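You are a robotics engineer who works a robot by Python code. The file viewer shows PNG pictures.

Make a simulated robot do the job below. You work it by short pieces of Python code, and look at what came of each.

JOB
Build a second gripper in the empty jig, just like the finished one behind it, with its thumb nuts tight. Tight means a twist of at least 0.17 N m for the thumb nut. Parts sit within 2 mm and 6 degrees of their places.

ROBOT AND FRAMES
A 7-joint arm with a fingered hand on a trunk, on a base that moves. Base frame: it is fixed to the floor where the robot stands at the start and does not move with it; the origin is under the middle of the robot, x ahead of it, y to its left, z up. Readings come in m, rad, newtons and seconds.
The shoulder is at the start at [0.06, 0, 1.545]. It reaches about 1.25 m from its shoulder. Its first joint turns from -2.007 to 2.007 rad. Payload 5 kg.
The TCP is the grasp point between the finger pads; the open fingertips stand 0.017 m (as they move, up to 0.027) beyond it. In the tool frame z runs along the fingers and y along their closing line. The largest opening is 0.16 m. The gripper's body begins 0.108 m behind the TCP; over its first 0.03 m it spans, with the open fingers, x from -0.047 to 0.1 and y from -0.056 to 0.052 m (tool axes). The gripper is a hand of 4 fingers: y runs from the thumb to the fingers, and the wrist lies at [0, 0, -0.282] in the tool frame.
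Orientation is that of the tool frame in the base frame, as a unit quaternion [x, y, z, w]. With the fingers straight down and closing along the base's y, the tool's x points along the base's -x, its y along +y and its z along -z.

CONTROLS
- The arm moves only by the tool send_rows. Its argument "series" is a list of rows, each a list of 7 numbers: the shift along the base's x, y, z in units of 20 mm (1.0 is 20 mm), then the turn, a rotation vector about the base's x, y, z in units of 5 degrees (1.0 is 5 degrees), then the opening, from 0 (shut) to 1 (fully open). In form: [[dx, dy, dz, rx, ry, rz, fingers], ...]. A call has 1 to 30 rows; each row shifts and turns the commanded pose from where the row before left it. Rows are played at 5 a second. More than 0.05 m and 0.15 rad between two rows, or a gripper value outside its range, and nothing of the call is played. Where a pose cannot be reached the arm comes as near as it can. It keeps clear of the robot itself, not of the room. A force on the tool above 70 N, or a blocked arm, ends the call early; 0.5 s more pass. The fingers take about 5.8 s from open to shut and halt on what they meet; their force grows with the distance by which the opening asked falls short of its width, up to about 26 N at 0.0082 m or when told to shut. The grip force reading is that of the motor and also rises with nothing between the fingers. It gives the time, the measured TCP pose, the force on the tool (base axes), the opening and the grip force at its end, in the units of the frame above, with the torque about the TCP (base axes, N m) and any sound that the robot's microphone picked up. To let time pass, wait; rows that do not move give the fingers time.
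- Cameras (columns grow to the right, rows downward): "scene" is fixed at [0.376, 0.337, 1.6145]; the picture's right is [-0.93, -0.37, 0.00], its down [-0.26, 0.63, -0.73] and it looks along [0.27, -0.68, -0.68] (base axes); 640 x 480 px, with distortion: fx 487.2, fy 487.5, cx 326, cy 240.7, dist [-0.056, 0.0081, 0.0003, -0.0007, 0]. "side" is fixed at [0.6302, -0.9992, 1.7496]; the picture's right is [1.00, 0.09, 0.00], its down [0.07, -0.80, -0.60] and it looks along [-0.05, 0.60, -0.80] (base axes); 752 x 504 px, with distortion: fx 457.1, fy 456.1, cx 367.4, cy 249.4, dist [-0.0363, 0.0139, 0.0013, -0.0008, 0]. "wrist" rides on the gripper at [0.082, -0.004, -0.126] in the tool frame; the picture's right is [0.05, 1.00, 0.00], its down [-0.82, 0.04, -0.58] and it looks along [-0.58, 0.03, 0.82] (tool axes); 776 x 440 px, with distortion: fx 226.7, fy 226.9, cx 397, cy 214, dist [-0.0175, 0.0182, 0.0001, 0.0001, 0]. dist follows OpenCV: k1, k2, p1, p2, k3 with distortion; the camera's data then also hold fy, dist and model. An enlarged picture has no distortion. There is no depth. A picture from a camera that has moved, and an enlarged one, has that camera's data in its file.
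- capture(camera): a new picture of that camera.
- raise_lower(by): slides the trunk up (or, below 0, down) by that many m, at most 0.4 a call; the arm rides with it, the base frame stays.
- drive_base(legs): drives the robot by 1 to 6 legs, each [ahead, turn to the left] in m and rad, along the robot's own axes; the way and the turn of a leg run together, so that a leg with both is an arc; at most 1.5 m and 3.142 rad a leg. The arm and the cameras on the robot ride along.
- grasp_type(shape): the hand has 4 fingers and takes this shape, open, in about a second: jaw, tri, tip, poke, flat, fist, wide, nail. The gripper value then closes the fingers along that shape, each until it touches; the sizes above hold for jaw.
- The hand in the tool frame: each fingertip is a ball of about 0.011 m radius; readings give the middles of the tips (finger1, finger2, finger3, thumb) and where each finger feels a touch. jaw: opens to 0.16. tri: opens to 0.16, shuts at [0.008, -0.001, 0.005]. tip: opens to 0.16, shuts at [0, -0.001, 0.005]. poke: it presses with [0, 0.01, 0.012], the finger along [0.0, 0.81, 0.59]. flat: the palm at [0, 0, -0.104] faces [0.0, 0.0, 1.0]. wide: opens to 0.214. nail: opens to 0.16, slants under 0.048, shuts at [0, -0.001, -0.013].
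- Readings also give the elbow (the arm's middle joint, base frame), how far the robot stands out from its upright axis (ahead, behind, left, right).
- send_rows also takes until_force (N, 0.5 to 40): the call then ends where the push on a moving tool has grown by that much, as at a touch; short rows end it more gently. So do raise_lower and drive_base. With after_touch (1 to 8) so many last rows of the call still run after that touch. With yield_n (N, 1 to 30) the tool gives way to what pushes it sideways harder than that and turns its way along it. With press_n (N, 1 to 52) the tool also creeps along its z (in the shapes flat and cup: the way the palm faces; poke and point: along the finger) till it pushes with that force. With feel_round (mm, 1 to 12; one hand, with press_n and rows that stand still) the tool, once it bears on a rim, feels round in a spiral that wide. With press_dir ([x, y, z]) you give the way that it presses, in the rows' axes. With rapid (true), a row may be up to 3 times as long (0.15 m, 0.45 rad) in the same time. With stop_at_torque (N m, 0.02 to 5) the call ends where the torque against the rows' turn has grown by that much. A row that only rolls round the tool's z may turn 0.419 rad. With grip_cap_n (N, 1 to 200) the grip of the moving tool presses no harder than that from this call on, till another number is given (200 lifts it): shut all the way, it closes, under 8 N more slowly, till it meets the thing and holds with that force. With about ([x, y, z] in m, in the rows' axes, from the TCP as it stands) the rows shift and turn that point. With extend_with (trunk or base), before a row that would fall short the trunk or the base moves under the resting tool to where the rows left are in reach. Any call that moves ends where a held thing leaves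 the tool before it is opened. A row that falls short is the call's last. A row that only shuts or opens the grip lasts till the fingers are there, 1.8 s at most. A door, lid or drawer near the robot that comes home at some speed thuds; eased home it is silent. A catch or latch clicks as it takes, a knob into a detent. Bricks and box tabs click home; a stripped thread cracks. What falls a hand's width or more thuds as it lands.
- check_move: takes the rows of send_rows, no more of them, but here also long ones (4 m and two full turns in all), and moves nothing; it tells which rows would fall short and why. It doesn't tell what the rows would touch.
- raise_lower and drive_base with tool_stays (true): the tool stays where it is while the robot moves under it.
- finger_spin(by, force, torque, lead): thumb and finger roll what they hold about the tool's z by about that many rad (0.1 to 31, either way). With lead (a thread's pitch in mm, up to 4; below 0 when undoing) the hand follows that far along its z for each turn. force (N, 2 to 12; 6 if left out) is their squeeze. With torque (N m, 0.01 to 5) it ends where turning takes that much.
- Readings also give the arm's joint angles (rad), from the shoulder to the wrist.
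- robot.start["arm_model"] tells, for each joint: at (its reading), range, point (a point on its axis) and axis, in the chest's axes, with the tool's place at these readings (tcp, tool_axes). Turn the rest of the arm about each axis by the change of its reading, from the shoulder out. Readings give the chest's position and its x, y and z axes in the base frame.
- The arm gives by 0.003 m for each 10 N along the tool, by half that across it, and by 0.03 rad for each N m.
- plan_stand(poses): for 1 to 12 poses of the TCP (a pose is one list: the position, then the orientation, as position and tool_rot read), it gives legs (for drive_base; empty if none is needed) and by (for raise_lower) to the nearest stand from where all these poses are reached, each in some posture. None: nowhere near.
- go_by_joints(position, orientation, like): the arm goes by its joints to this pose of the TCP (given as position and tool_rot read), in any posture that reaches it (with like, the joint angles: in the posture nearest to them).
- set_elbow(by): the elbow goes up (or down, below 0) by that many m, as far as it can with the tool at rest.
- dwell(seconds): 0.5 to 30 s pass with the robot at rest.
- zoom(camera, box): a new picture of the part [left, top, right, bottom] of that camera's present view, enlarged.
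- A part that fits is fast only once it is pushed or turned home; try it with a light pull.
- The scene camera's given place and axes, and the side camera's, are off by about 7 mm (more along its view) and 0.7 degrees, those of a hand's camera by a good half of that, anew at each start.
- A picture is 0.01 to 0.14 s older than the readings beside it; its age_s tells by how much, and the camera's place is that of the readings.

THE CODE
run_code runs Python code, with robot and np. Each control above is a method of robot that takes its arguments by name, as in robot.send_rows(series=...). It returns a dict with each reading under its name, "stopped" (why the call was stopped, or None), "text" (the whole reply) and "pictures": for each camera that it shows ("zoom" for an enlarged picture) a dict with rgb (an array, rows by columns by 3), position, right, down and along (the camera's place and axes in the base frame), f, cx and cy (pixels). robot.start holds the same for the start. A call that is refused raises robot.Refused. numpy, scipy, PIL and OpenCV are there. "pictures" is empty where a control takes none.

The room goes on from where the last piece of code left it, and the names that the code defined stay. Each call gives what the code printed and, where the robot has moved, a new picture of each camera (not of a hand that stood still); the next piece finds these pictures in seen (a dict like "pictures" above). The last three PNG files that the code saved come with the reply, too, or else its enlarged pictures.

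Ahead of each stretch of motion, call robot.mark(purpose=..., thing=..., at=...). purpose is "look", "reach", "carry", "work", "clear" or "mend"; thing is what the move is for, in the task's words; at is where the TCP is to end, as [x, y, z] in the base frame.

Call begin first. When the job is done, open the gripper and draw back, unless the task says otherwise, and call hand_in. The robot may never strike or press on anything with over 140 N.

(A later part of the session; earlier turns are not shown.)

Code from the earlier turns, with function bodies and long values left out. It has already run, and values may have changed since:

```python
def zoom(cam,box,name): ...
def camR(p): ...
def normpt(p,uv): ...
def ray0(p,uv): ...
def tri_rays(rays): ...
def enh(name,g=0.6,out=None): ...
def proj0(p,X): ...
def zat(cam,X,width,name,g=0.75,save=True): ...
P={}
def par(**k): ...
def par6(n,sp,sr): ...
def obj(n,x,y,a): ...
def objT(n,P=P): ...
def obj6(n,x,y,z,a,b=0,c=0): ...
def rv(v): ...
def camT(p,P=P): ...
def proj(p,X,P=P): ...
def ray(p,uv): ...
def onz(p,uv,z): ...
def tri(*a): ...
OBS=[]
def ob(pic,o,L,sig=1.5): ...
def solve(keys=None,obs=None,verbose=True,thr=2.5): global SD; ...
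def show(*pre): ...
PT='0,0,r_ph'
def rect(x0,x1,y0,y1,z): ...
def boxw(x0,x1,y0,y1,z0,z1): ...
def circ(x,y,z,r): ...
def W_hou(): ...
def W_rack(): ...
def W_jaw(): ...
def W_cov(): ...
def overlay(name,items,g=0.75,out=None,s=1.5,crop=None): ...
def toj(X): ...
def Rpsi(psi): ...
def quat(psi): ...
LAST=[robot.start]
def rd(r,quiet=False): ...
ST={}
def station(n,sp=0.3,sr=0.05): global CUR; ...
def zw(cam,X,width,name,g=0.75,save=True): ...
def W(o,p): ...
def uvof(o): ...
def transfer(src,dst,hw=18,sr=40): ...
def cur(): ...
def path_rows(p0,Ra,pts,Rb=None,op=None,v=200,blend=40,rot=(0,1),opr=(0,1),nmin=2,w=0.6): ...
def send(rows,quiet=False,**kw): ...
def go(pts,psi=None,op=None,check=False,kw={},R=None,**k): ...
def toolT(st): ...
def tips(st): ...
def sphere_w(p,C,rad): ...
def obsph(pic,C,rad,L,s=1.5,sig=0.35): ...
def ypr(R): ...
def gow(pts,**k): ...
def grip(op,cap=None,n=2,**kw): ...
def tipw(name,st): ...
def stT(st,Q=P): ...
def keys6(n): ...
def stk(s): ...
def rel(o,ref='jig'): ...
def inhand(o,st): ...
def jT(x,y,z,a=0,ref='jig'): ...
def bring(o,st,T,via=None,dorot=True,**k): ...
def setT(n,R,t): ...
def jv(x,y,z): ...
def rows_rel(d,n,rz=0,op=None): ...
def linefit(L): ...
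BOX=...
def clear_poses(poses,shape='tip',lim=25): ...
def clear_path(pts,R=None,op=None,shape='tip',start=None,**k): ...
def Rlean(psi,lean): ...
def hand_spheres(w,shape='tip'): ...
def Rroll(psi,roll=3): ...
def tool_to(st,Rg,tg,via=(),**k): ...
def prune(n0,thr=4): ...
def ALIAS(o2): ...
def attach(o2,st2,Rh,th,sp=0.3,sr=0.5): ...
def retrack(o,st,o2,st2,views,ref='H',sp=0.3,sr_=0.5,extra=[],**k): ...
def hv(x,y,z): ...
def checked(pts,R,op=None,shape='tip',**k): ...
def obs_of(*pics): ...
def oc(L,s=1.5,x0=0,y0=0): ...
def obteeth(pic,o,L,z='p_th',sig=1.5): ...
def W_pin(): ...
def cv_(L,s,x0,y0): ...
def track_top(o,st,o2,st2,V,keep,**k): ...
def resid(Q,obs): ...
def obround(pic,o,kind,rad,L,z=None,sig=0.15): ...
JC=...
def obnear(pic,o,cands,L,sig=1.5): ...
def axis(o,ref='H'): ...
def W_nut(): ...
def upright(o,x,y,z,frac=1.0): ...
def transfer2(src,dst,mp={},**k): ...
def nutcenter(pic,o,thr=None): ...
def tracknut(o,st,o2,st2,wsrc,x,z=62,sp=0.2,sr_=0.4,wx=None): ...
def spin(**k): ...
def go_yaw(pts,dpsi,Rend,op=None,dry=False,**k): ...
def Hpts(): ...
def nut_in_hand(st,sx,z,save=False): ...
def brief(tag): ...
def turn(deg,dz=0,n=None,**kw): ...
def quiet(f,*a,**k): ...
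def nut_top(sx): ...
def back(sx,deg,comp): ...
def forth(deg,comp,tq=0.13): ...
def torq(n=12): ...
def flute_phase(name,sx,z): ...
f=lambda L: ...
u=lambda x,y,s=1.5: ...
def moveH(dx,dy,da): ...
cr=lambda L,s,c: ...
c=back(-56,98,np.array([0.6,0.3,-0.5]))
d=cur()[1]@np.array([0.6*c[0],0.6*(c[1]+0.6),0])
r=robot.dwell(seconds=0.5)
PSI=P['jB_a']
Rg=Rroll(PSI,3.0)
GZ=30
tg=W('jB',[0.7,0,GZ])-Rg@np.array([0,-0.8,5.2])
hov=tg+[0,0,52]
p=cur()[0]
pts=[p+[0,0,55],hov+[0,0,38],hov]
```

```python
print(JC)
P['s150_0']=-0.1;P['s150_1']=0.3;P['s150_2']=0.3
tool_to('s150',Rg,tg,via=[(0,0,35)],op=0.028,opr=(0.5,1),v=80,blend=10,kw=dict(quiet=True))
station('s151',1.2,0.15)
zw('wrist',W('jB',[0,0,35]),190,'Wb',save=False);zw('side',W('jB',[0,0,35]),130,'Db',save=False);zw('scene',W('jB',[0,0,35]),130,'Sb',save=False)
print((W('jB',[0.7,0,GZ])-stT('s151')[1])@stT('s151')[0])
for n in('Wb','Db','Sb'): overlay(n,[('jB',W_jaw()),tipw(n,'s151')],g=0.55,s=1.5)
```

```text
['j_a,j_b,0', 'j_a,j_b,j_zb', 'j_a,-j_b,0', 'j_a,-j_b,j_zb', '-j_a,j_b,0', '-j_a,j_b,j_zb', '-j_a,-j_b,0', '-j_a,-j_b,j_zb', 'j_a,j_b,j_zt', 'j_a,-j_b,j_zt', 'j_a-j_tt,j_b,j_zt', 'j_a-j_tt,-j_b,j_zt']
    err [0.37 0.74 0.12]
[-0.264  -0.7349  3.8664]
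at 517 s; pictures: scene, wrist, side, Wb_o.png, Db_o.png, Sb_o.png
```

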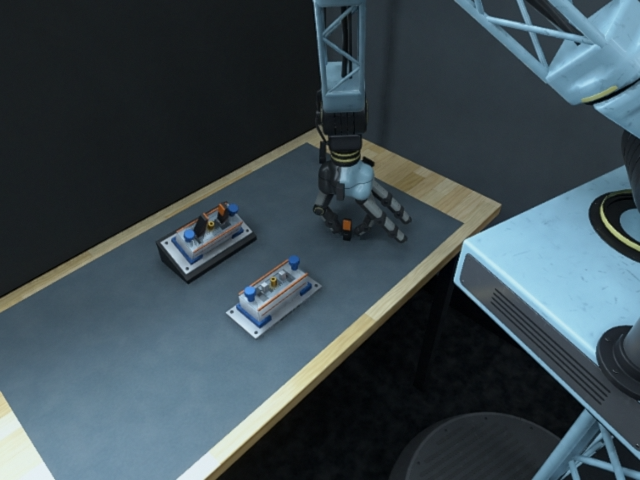

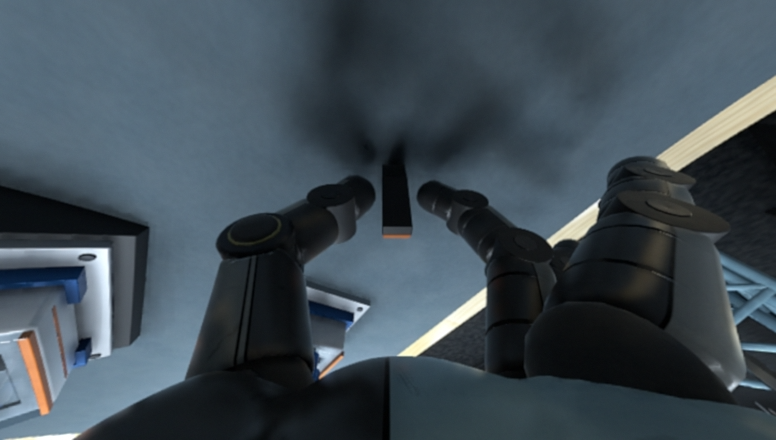

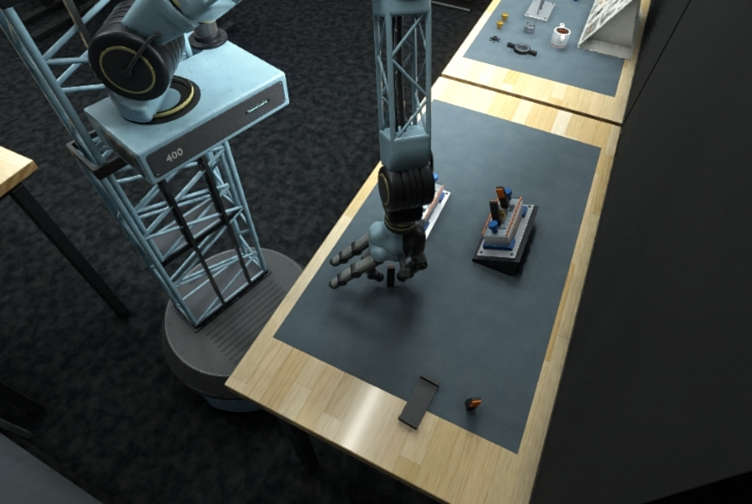

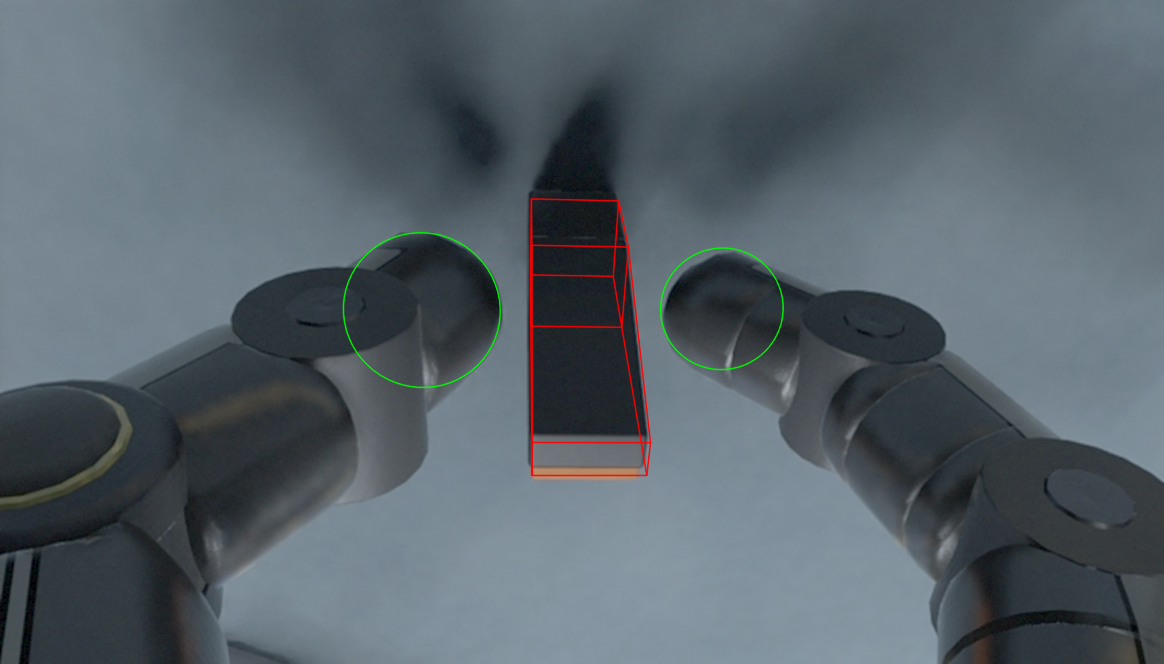

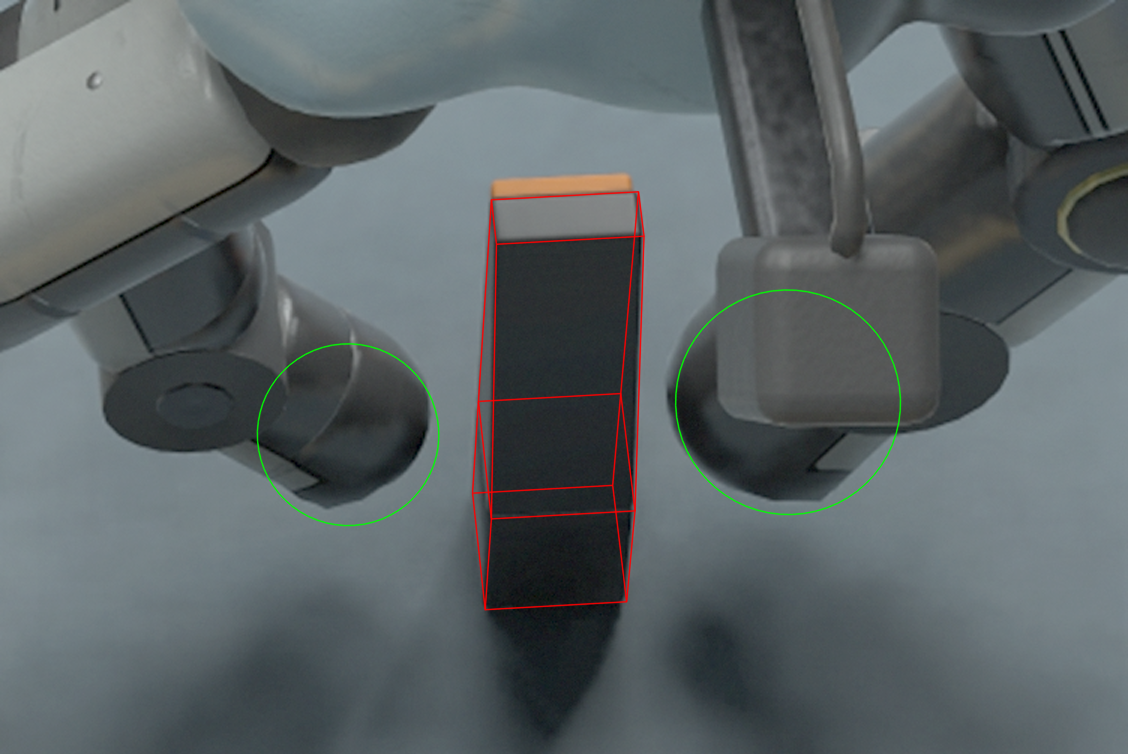

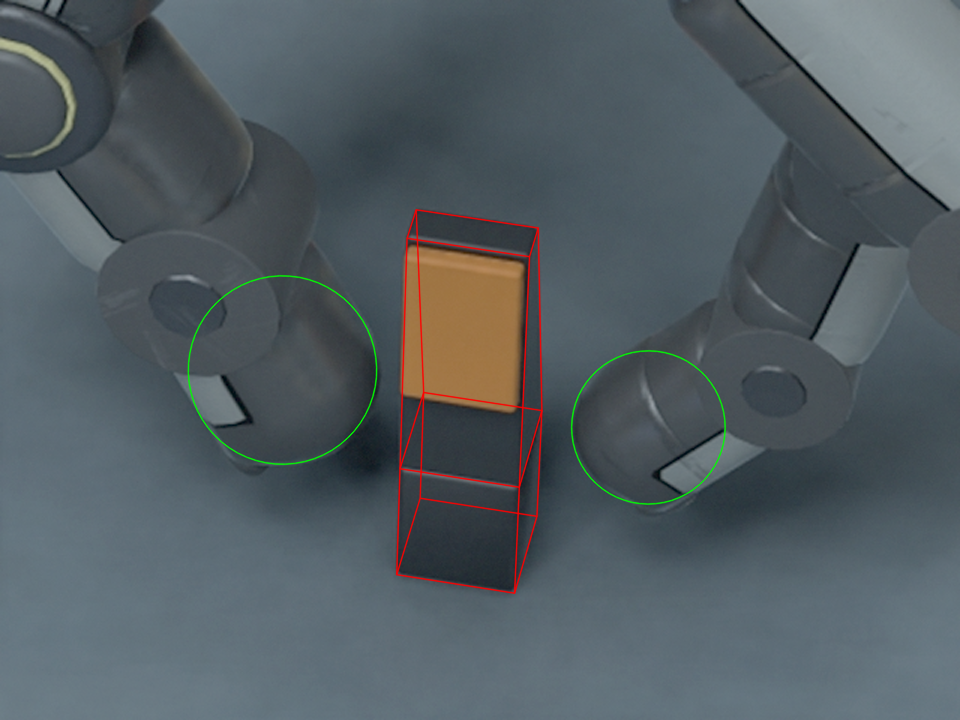

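```python
n=len(OBS);obnear('Wb','jB',['-j_a,j_b,0','-j_a,-j_b,0'],[u(528.5,191),u(616,192.5)]);obnear('Wb','jB',['j_a-j_tt,j_b,j_zt','j_a-j_tt,-j_b,j_zt'],[u(529,434),u(647,435)])
T=np.array(ST['s151']['fingertips'])*1000
obsph('Db',T[3],'t_rt',[(667,385),(700,468)]);obsph('Db',T[1],'t_rf',[(430,412),(408,470)]);obsph('Sb',T[3],'t_rt',[(380,372),(350,438)]);obsph('Sb',T[1],'t_rf',[(575,428),(600,483)])
solve(stk('s151'),OBS[n:]);e=(W('jB',[0.7,0,GZ])-stT('s151')[1])@stT('s151')[0];print(e,T[[1,3]])
d=stT('s151')[0]@((e-np.array([0,-0.7,5.2]))*[1,1,0]);print(d)
send([[*map(float,d/20),0,0,0,0.024/0.16],[0,0,0,0,0,0,0.004/0.16],[0,0,0,0,0,0,0.004/0.16]],grip_cap_n=16)
station('s152',1.2,0.15)
zw('wrist',W('jB',[0,0,35]),190,'Wc',save=False);zw('side',W('jB',[0,0,35]),130,'Dc',save=False);zw('scene',W('jB',[0,0,35]),130,'Sc',save=False)
for k in('Wc','Dc','Sc'): overlay(k,[('jB',W_jaw()),tipw(k,'s152')],g=0.55,s=1.5)
```

```text
rms 0.675437341531307
  out Db None sph t_rf [-0.9947  0.    ]
[ 0.7688 -1.4099  4.6253] [[  0.5  23.6   8.2]
 [ -0.1 -27.5   4.7]]
[ 0.8176 -0.6522 -0.037 ]
t 518.9 pos [ 635.5 -435.8  895.5] ypr [98.69  0.02  3.01] F [0.3, 0.1, -0.6] T [0.0, 0.03, -0.01] open 0.0146 ff 16.0 stop None
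    mean force: [-0.04, -0.03, 0.14] | fingertips: [[0.0292, 0.1044, -0.0003], [0.0003, 0.0146, 0.0057], [-0.0303, 0.104, 0.0004], [-0.0002, -0.0188, 0.0034]] | touch: [-, [0.0003, 0.0078, 0.0056], -, [-0.0004, -0.0088, 0.0034]] | joint angles: [-0.731, 0.89, -0.492, 2.121, -2.155, -0.429, -1.358] | joints allow a turn about the tool's z of: [4.538, -2.269]
at 519 s; pictures: scene, wrist, side, Wc_o.png, Dc_o.png, Sc_o.png
```

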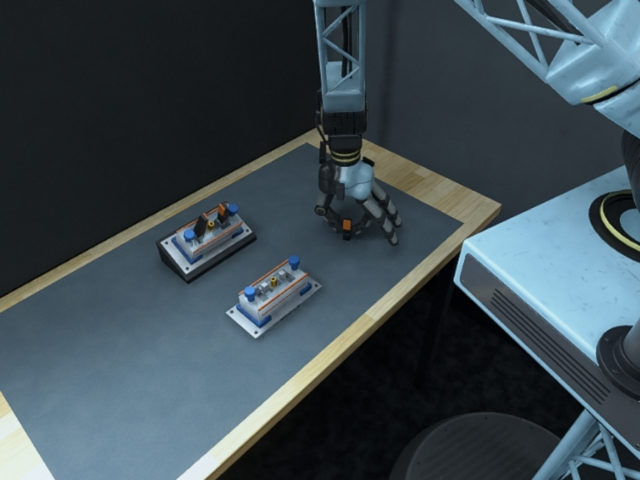

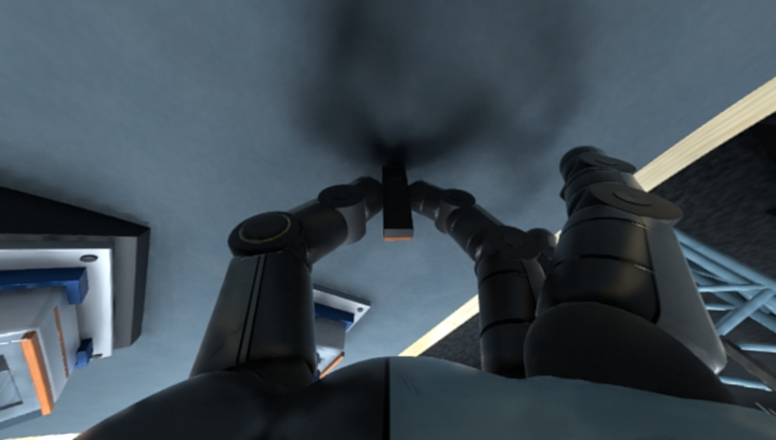

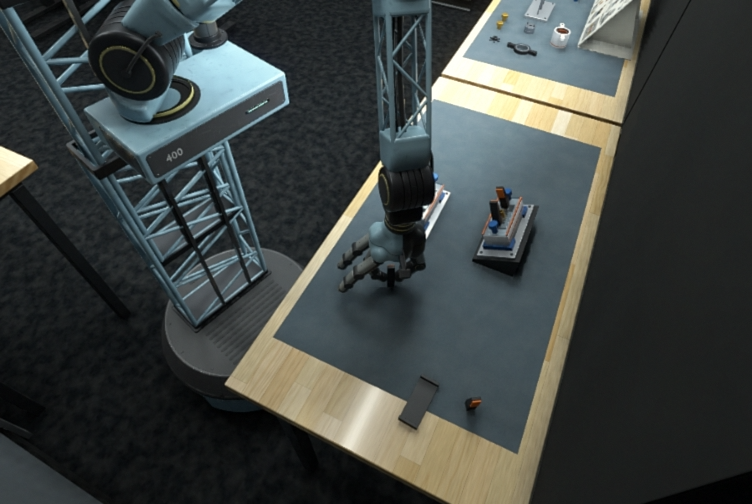

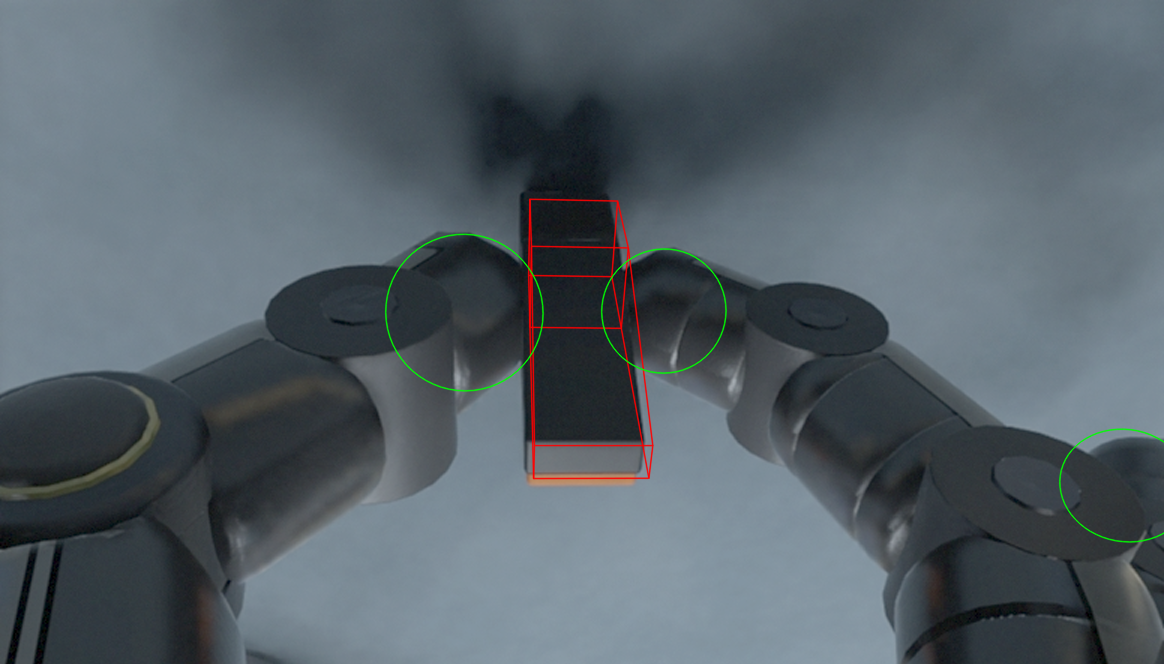

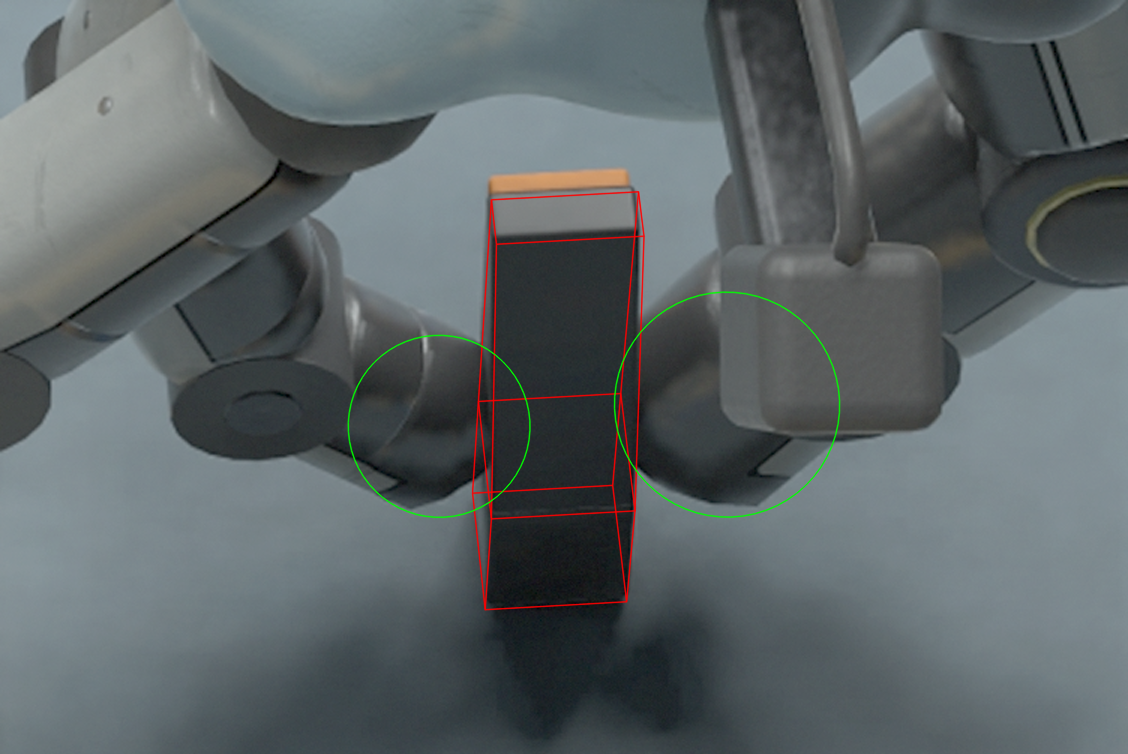

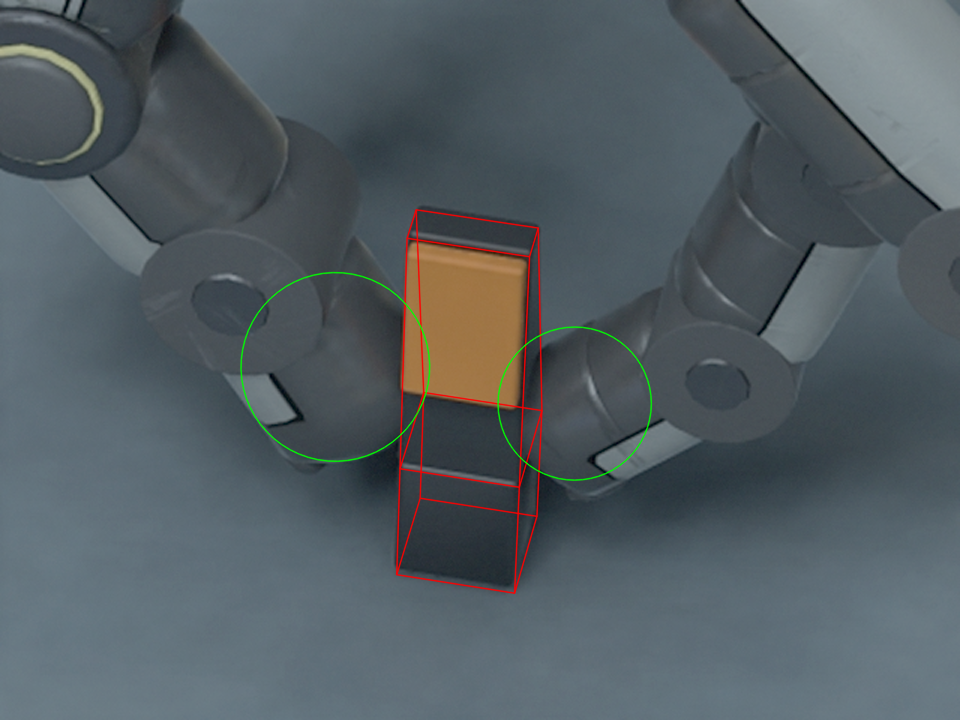

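```python
for i in range(6): P[f's152_{i}']=P[f's151_{i}']
Rh,th=inhand('jB','s152');ks=attach('j152','s152',Rh,th,1.0,1.0);n=len(OBS)
ob('Wc','j152',[('-j_a,-j_b,0',u(520,192)),('-j_a,j_b,0',u(609,193.5)),('j_a-j_tt,-j_b,j_zt',u(525,440)),('j_a-j_tt,j_b,j_zt',u(645,440.5))],1.5);solve(ks,OBS[n:]);Rh,th=inhand('j152','s152');print(th,Rh)
zw('scene',W('H',[0,0,50]),150,'Sh',save=False)
overlay('Sh',[('H',W_hou()),('R1',W_rack()),('R2',W_rack()),(jT(56,0,45.4,0,'H'),W_nut()),(jT(-56,0,45.4,0,'H'),W_nut())],g=0.9,s=2)
print(rel('R1','H'),rel('R2','H'),PT)
```

```text
rms 0.2562020801932841
[ 0.681  -2.655  33.8152] [[-1.      0.0004 -0.0059]
 [ 0.      0.9981  0.0623]
 [ 0.0059  0.0623 -0.998 ]]
(array([-22.64,   1.23,  30.05]), array([-0.47,  0.  ,  0.  ])) (array([21.88,  0.5 , 29.88]), array([179.21,   0.  ,   0.  ])) 0,0,r_ph
at 519 s; pictures: Sh_o.png
```

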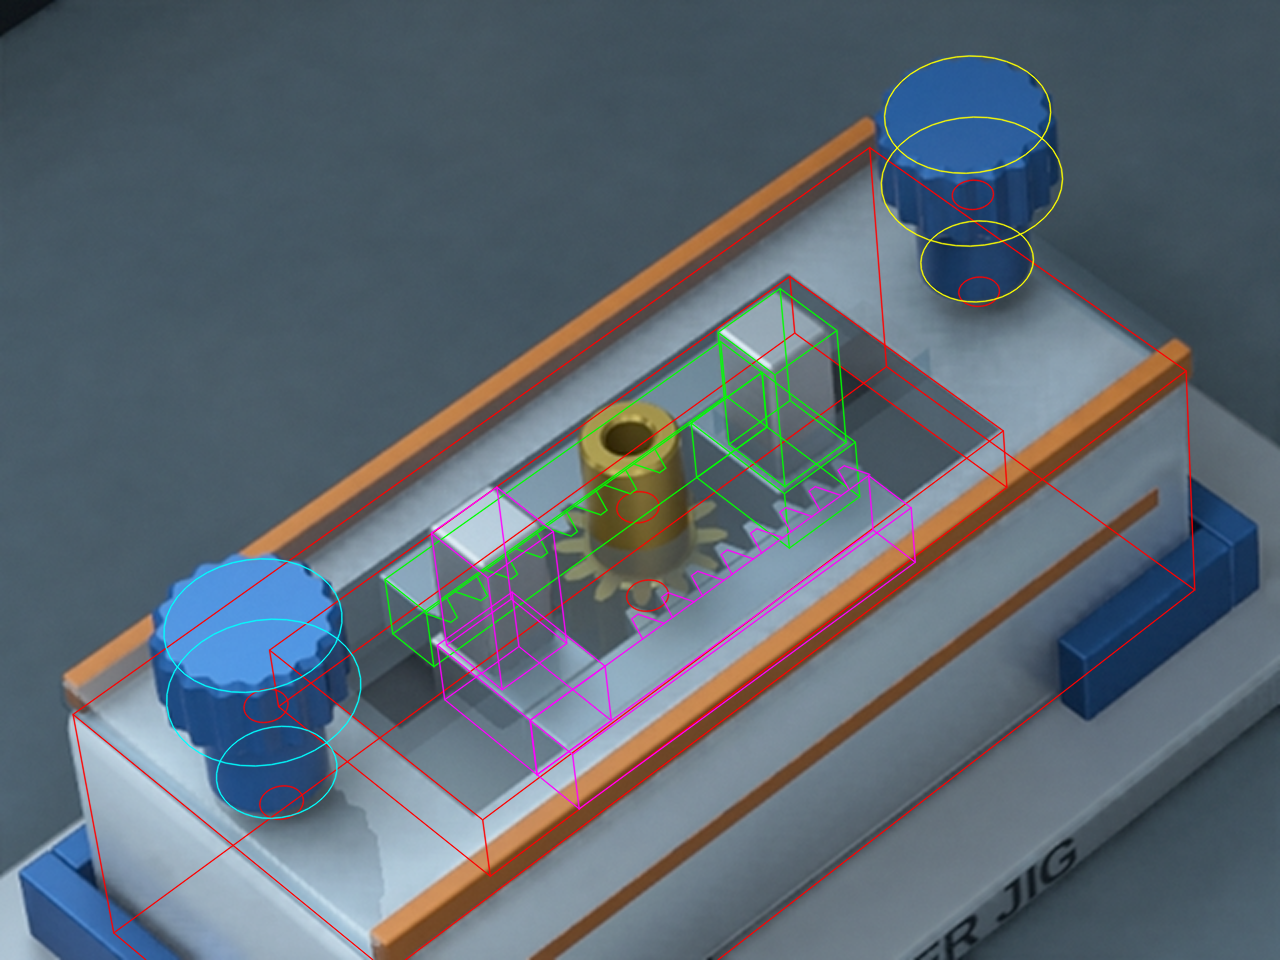

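```python
def fitH_nuts(cams=('scene','side')):
    out=[]
    for sx in(56,-56):
        setT('Nn',*jT(sx,0,45.3,0,'H'));L=[]
        for cam in cams:
            nm='N'+cam;zw(cam,W('Nn',[0,0,15]),80,nm,save=False)
            for thr in(None,25,16,10):
                c,a=quiet(nutcenter,nm,'Nn',thr)
                if 0.92<a<1.06: L.append((onz(nm,c,W('Nn',[0,0,P['n_h']])[2])-objT('H')[1])@objT('H')[0]);break
        print(sx,np.round(L,2));out.append(np.mean(L,0) if L else None)
    return out
a,b=fitH_nuts(('scene',));moveH(*((a+b)/2)[:2],np.degrees(np.arctan2(a[1]-b[1],a[0]-b[0])));print(rel('H','jig'))
zw('scene',W('R1',[0,0,20]),60,'Sp1',save=False);zw('scene',W('R2',[0,0,20]),60,'Sp2',save=False)
del BOX['jB']
Rj=objT('R1')[0];Rg=Rj@Rh.T;tg=W('R1',[0,0,35.5])-Rg@th;print(ypr(Rg))
robot.mark(purpose='carry',thing='jaw',at=list(map(float,(tg-[0,0,19])/1000)))
p=cur()[0];checked([p+[0,0,110],tg+[0,0,45],tg],Rg,rot=(0.1,0.8),blend=30,v=170)
station('s153',1.2,0.15)
ks=attach('j153','s153',Rh,th,0.5,1.5)+stk('s153');n=len(OBS)
zw('wrist',W('R1',[0,0,50]),190,'W153',save=False);zw('side',W('R1',[0,0,52]),140,'D153',save=False);zw('scene',W('R1',[0,0,52]),140,'S153',save=False)
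for k in('W153','D153','S153'): overlay(k,[('j153',W_jaw()),('R1',W_rack()),('H',W_hou())],g=0.55,s=1.5)
```

```text
56 [[56.15 -1.09 70.77]]
-56 [[-55.36  -0.07  70.77]]
(array([-0.03, -0.01,  8.  ]), array([-0.51,  0.  ,  0.  ]))
[67.621  -0.3396  3.5741]
{'table': (17.9, 'thumb'), 'post1': (22.7, 'thumb')}
t 522.1 pos [ 695.5 -228.2  967.4] ypr [67.64  0.09  3.78] F [0.5, 0.5, -0.2] T [0.0, 0.03, 0.03] open 0.0146 ff 16.1 stop None
    fingertips: [[0.0304, 0.0939, 0.0045], [0.0003, 0.0146, 0.0057], [-0.0299, 0.0947, 0.0045], [-0.0002, -0.0188, 0.0034]] | touch: [-, [0.0, 0.0079, 0.0049], -, [0.0, -0.0086, 0.004]] | joint angles: [-1.288, 0.859, -0.742, 2.072, -2.152, -0.696, -0.41] | joints allow a turn about the tool's z of: [3.665, -3.142]
    err [ 0.3  -0.69  0.07]
at 522 s; pictures: scene, wrist, side, W153_o.png, D153_o.png, S153_o.png
```

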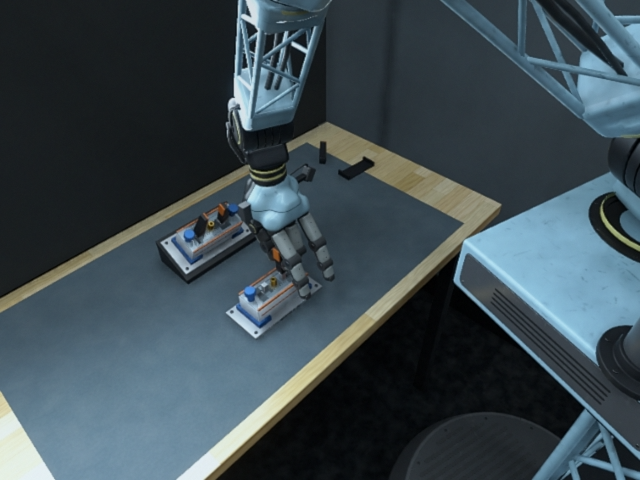

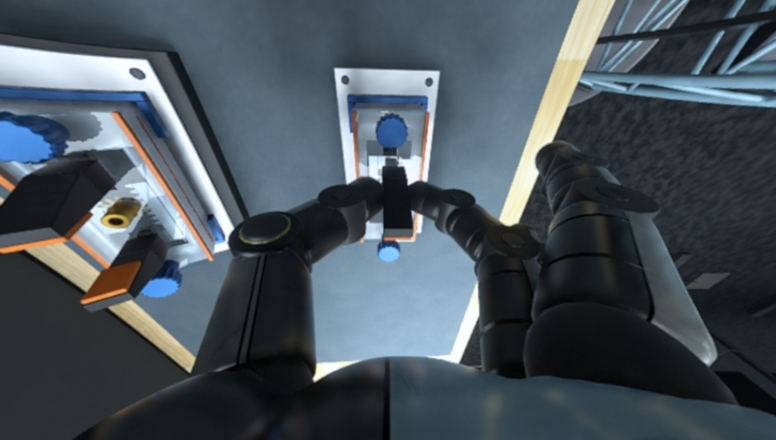

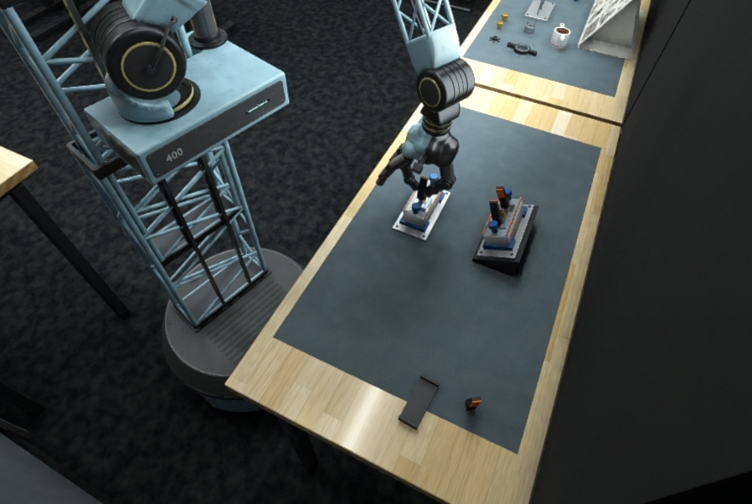

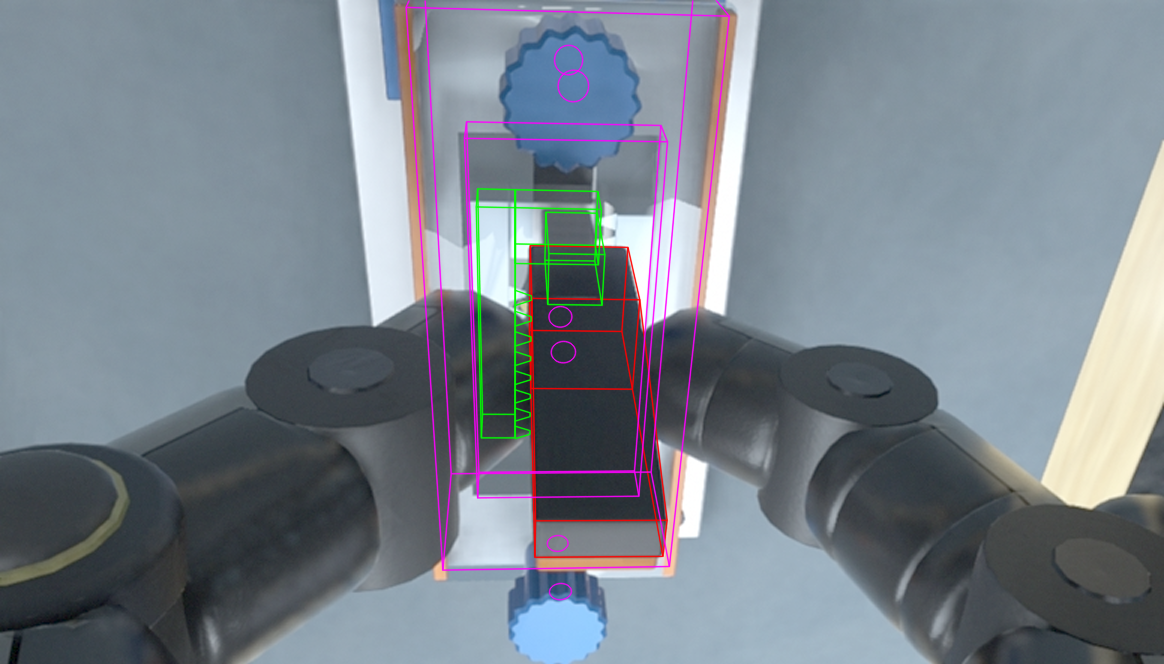

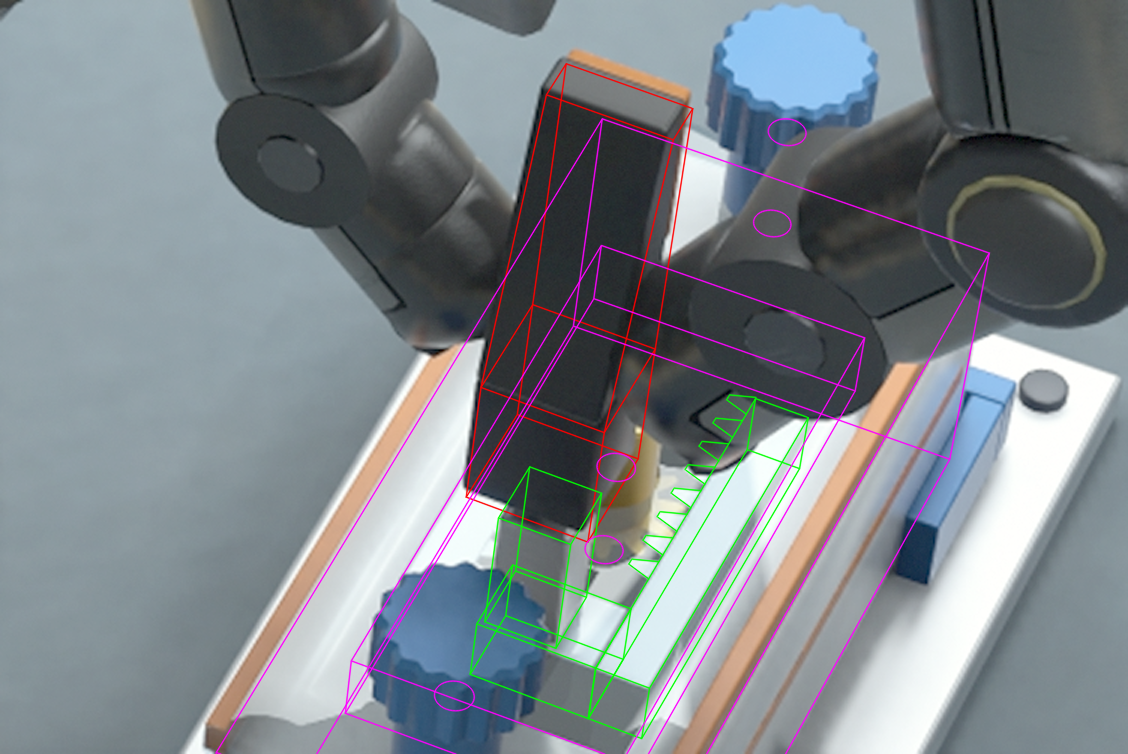

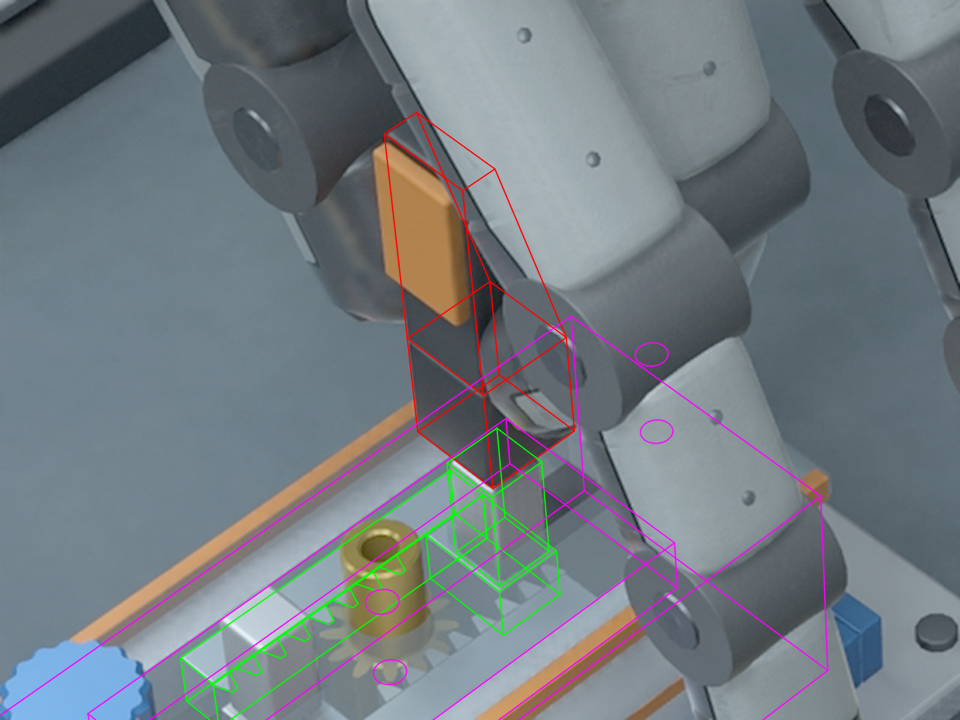

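```python
zw('side',W('R1',[0,0,33]),60,'D153b',save=False);zw('scene',W('R1',[0,0,33]),60,'S153b',save=False)
overlay('Sp1',[('R1',W_rack())],g=0.9,s=2,crop=(120,20,540,460))
overlay('D153b',[('j153',W_jaw()),('R1',W_rack())],g=0.6,s=2.5,crop=(220,90,560,450));overlay('S153b',[('j153',W_jaw()),('R1',W_rack())],g=0.6,s=2,crop=(150,20,500,460))
```

```text
at 522 s; pictures: Sp1_o.png, D153b_o.png, S153b_o.png
```

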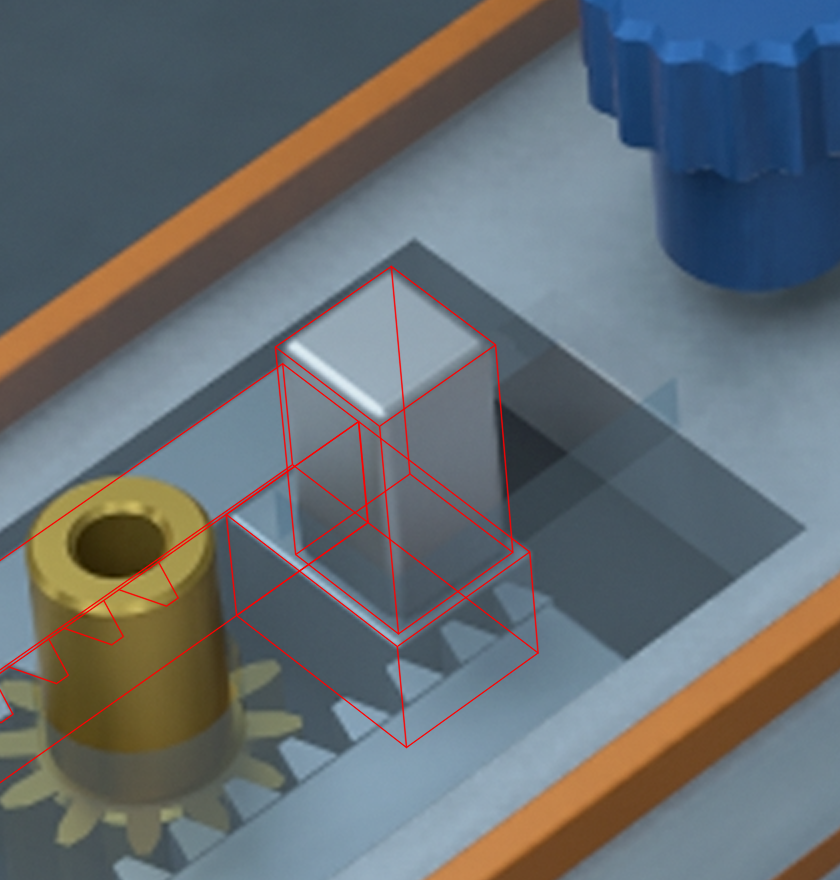

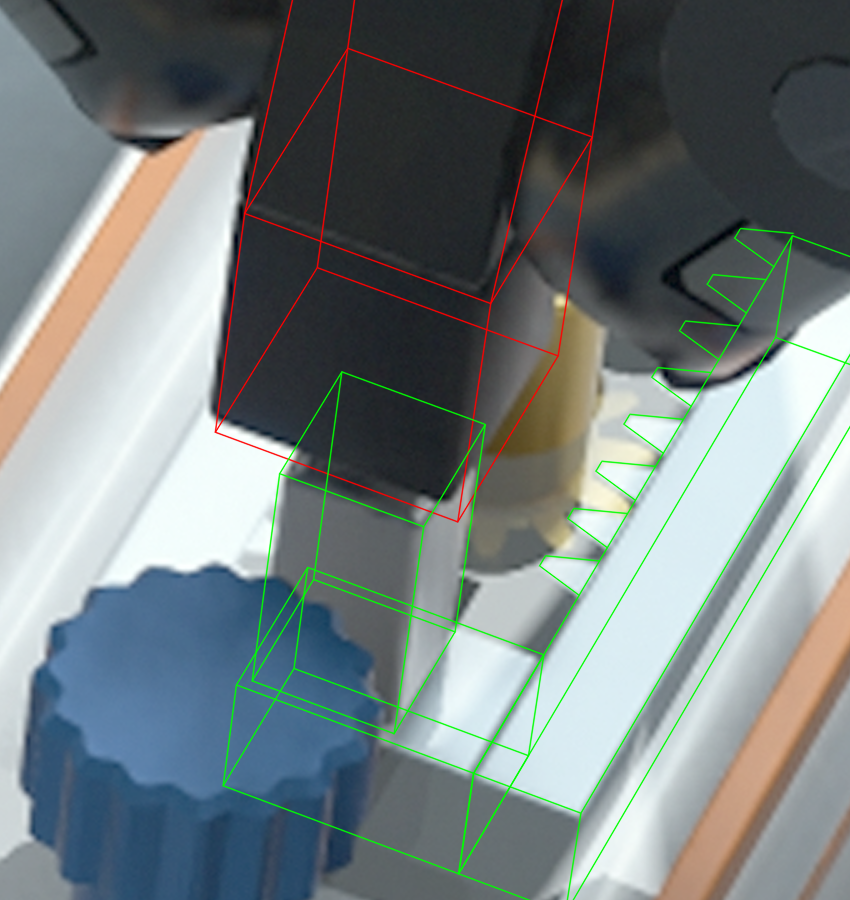

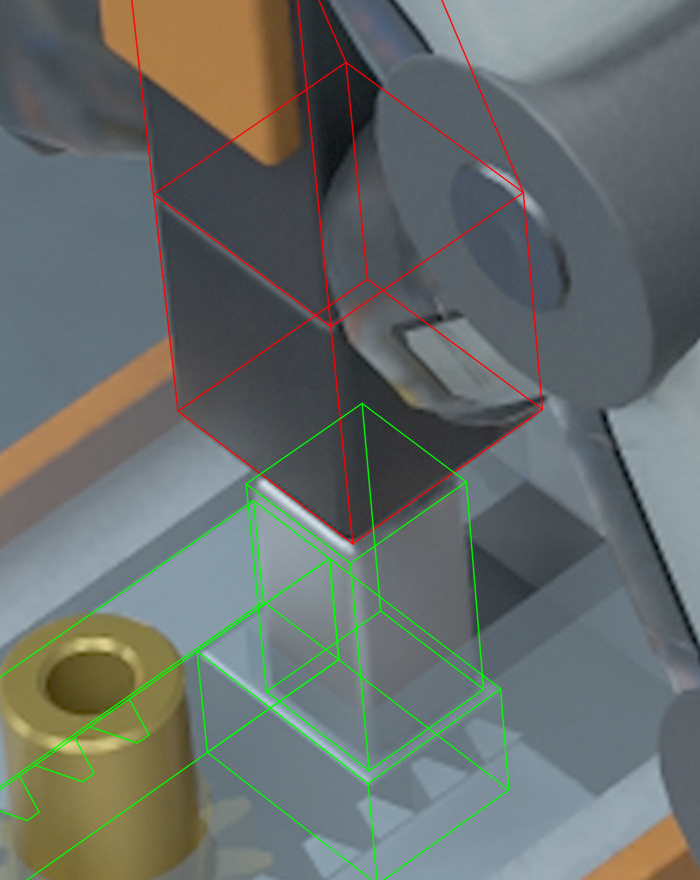

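```python
del OBS[n:]
ob('D153b','j153',list(zip(['-j_a,j_b,0','-j_a,-j_b,0','-j_a,j_b,j_zb','-j_a,-j_b,j_zb'],cr([(210,417),(452,506),(240,200),(484,290)],2.5,(220,90)))),1.0)
ob('S153b','j153',list(zip(['j_a,-j_b,0','j_a,j_b,0','-j_a,j_b,0','j_a,-j_b,j_zb'],cr([(178,410),(353,543),(543,410),(155,194)],2,(150,20)))),1.0)
ob('D153','j153',list(zip(['j_a,j_b,j_zt','j_a-j_tt,j_b,j_zt','j_a-j_tt,-j_b,j_zt'],[u(562,56),u(542,88),u(669,133)])),1.2)
ob('S153','j153',[('j_a,-j_b,j_zt',u(385,134))],1.2)
ob('W153','j153',[('-j_a,-j_b,0',u(529,246)),('-j_a,j_b,0',u(628,247)),('j_a-j_tt,-j_b,j_zt',u(534,520)),('j_a-j_tt,j_b,j_zt',u(667,520))],1.2)
solve(ks,OBS[n:]);print(rel('j153','R1'),[round(P[k],2) for k in ks])
overlay('D153',[('j153',W_jaw()),('R1',W_rack())],g=0.6,s=2.5,crop=(250,10,520,450));overlay('W153',[('j153',W_jaw()),('R1',W_rack()),('H',W_hou())],g=0.7,s=2.5,crop=(250,0,520,400))
```

```text
rms 0.30915003960110915
(array([-0.51,  0.5 , 36.04]), array([-0.03,  0.26,  0.05])) [0.02, -0.04, -0.12, 0.05, -0.15, 0.02, 0.66, 0.53, -0.21, -0.02, 0.0, -0.02]
at 522 s; pictures: D153_o.png, W153_o.png
```

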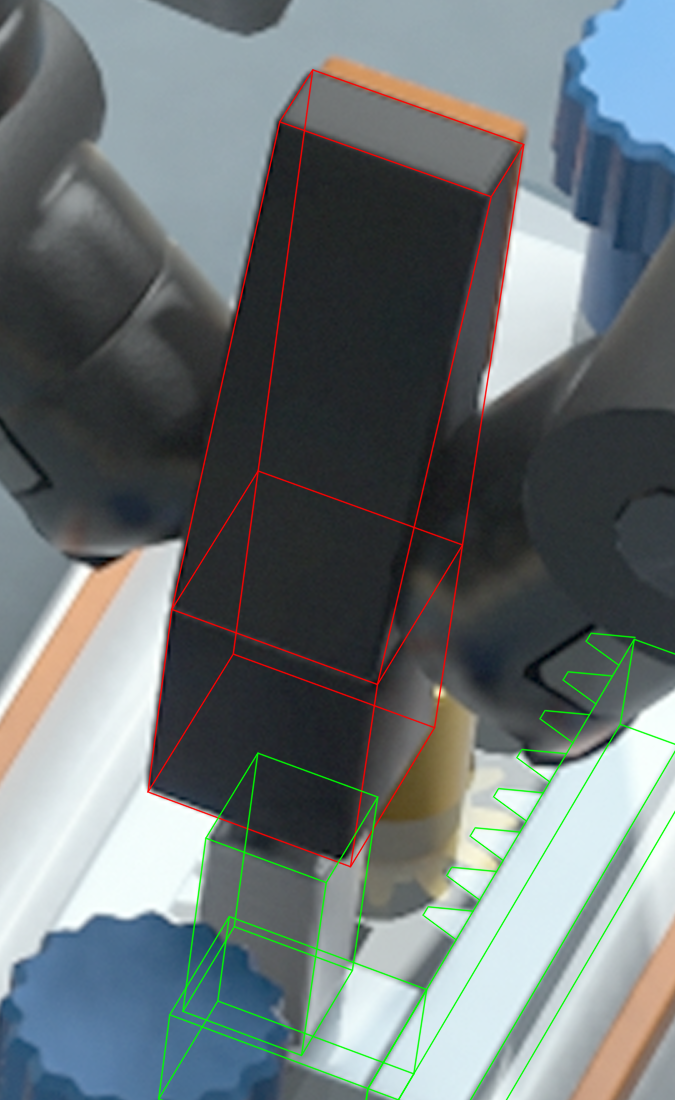

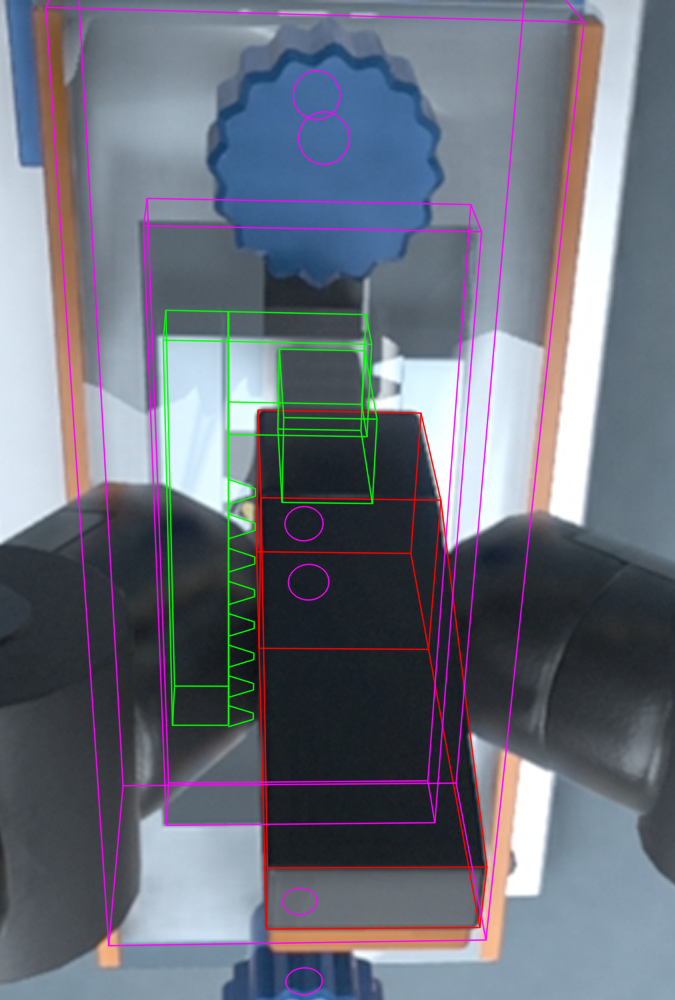

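```python
bring('j153','s153',jT(0,0,15.5,0,'R1'),via=[(0,0,17)],dorot=False,v=14,blend=2,kw=dict(until_force=4,quiet=True));brief('down')
def jawviews(o,st,o2,st2,post):
    Rh,th=inhand(o,st);station(st2,1.2,0.15)
    ks=attach(o2,st2,Rh,th,0.5,1.5)+stk(st2)
    zw('wrist',W(post,[0,0,45]),190,'W'+st2,save=False);zw('side',W(post,[0,0,45]),130,'D'+st2,save=False);zw('scene',W(post,[0,0,45]),110,'S'+st2,save=False)
    for k in('W'+st2,'D'+st2,'S'+st2): overlay(k,[(o2,W_jaw()),(post,W_rack())],g=0.55,s=1.5)
    print(rel(o2,post));return ks
ks=jawviews('j153','s153','j154','s154','R1')
```

```text
shift [  0.66   0.28 -20.54] turn [0. 0. 0.]
    err [0.34 0.12 0.84]
down t 525.0 pos [-21.9   0.4  79.8] ypr [67.5 -0.   3.6] F [-0.1, -1.4, 0.5] T [0.01, -0.01, -0.01] op 0.0147 15.6 | stopped in row 11: the force on the tool changed by as much as was asked; the commanded pose now lies on the row's line, as far along as the tool got 
(array([-0.38,  0.6 , 16.17]), array([-0.03,  0.31,  0.12]))
at 525 s; pictures: scene, wrist, side, Ws154_o.png, Ds154_o.png, Ss154_o.png
```

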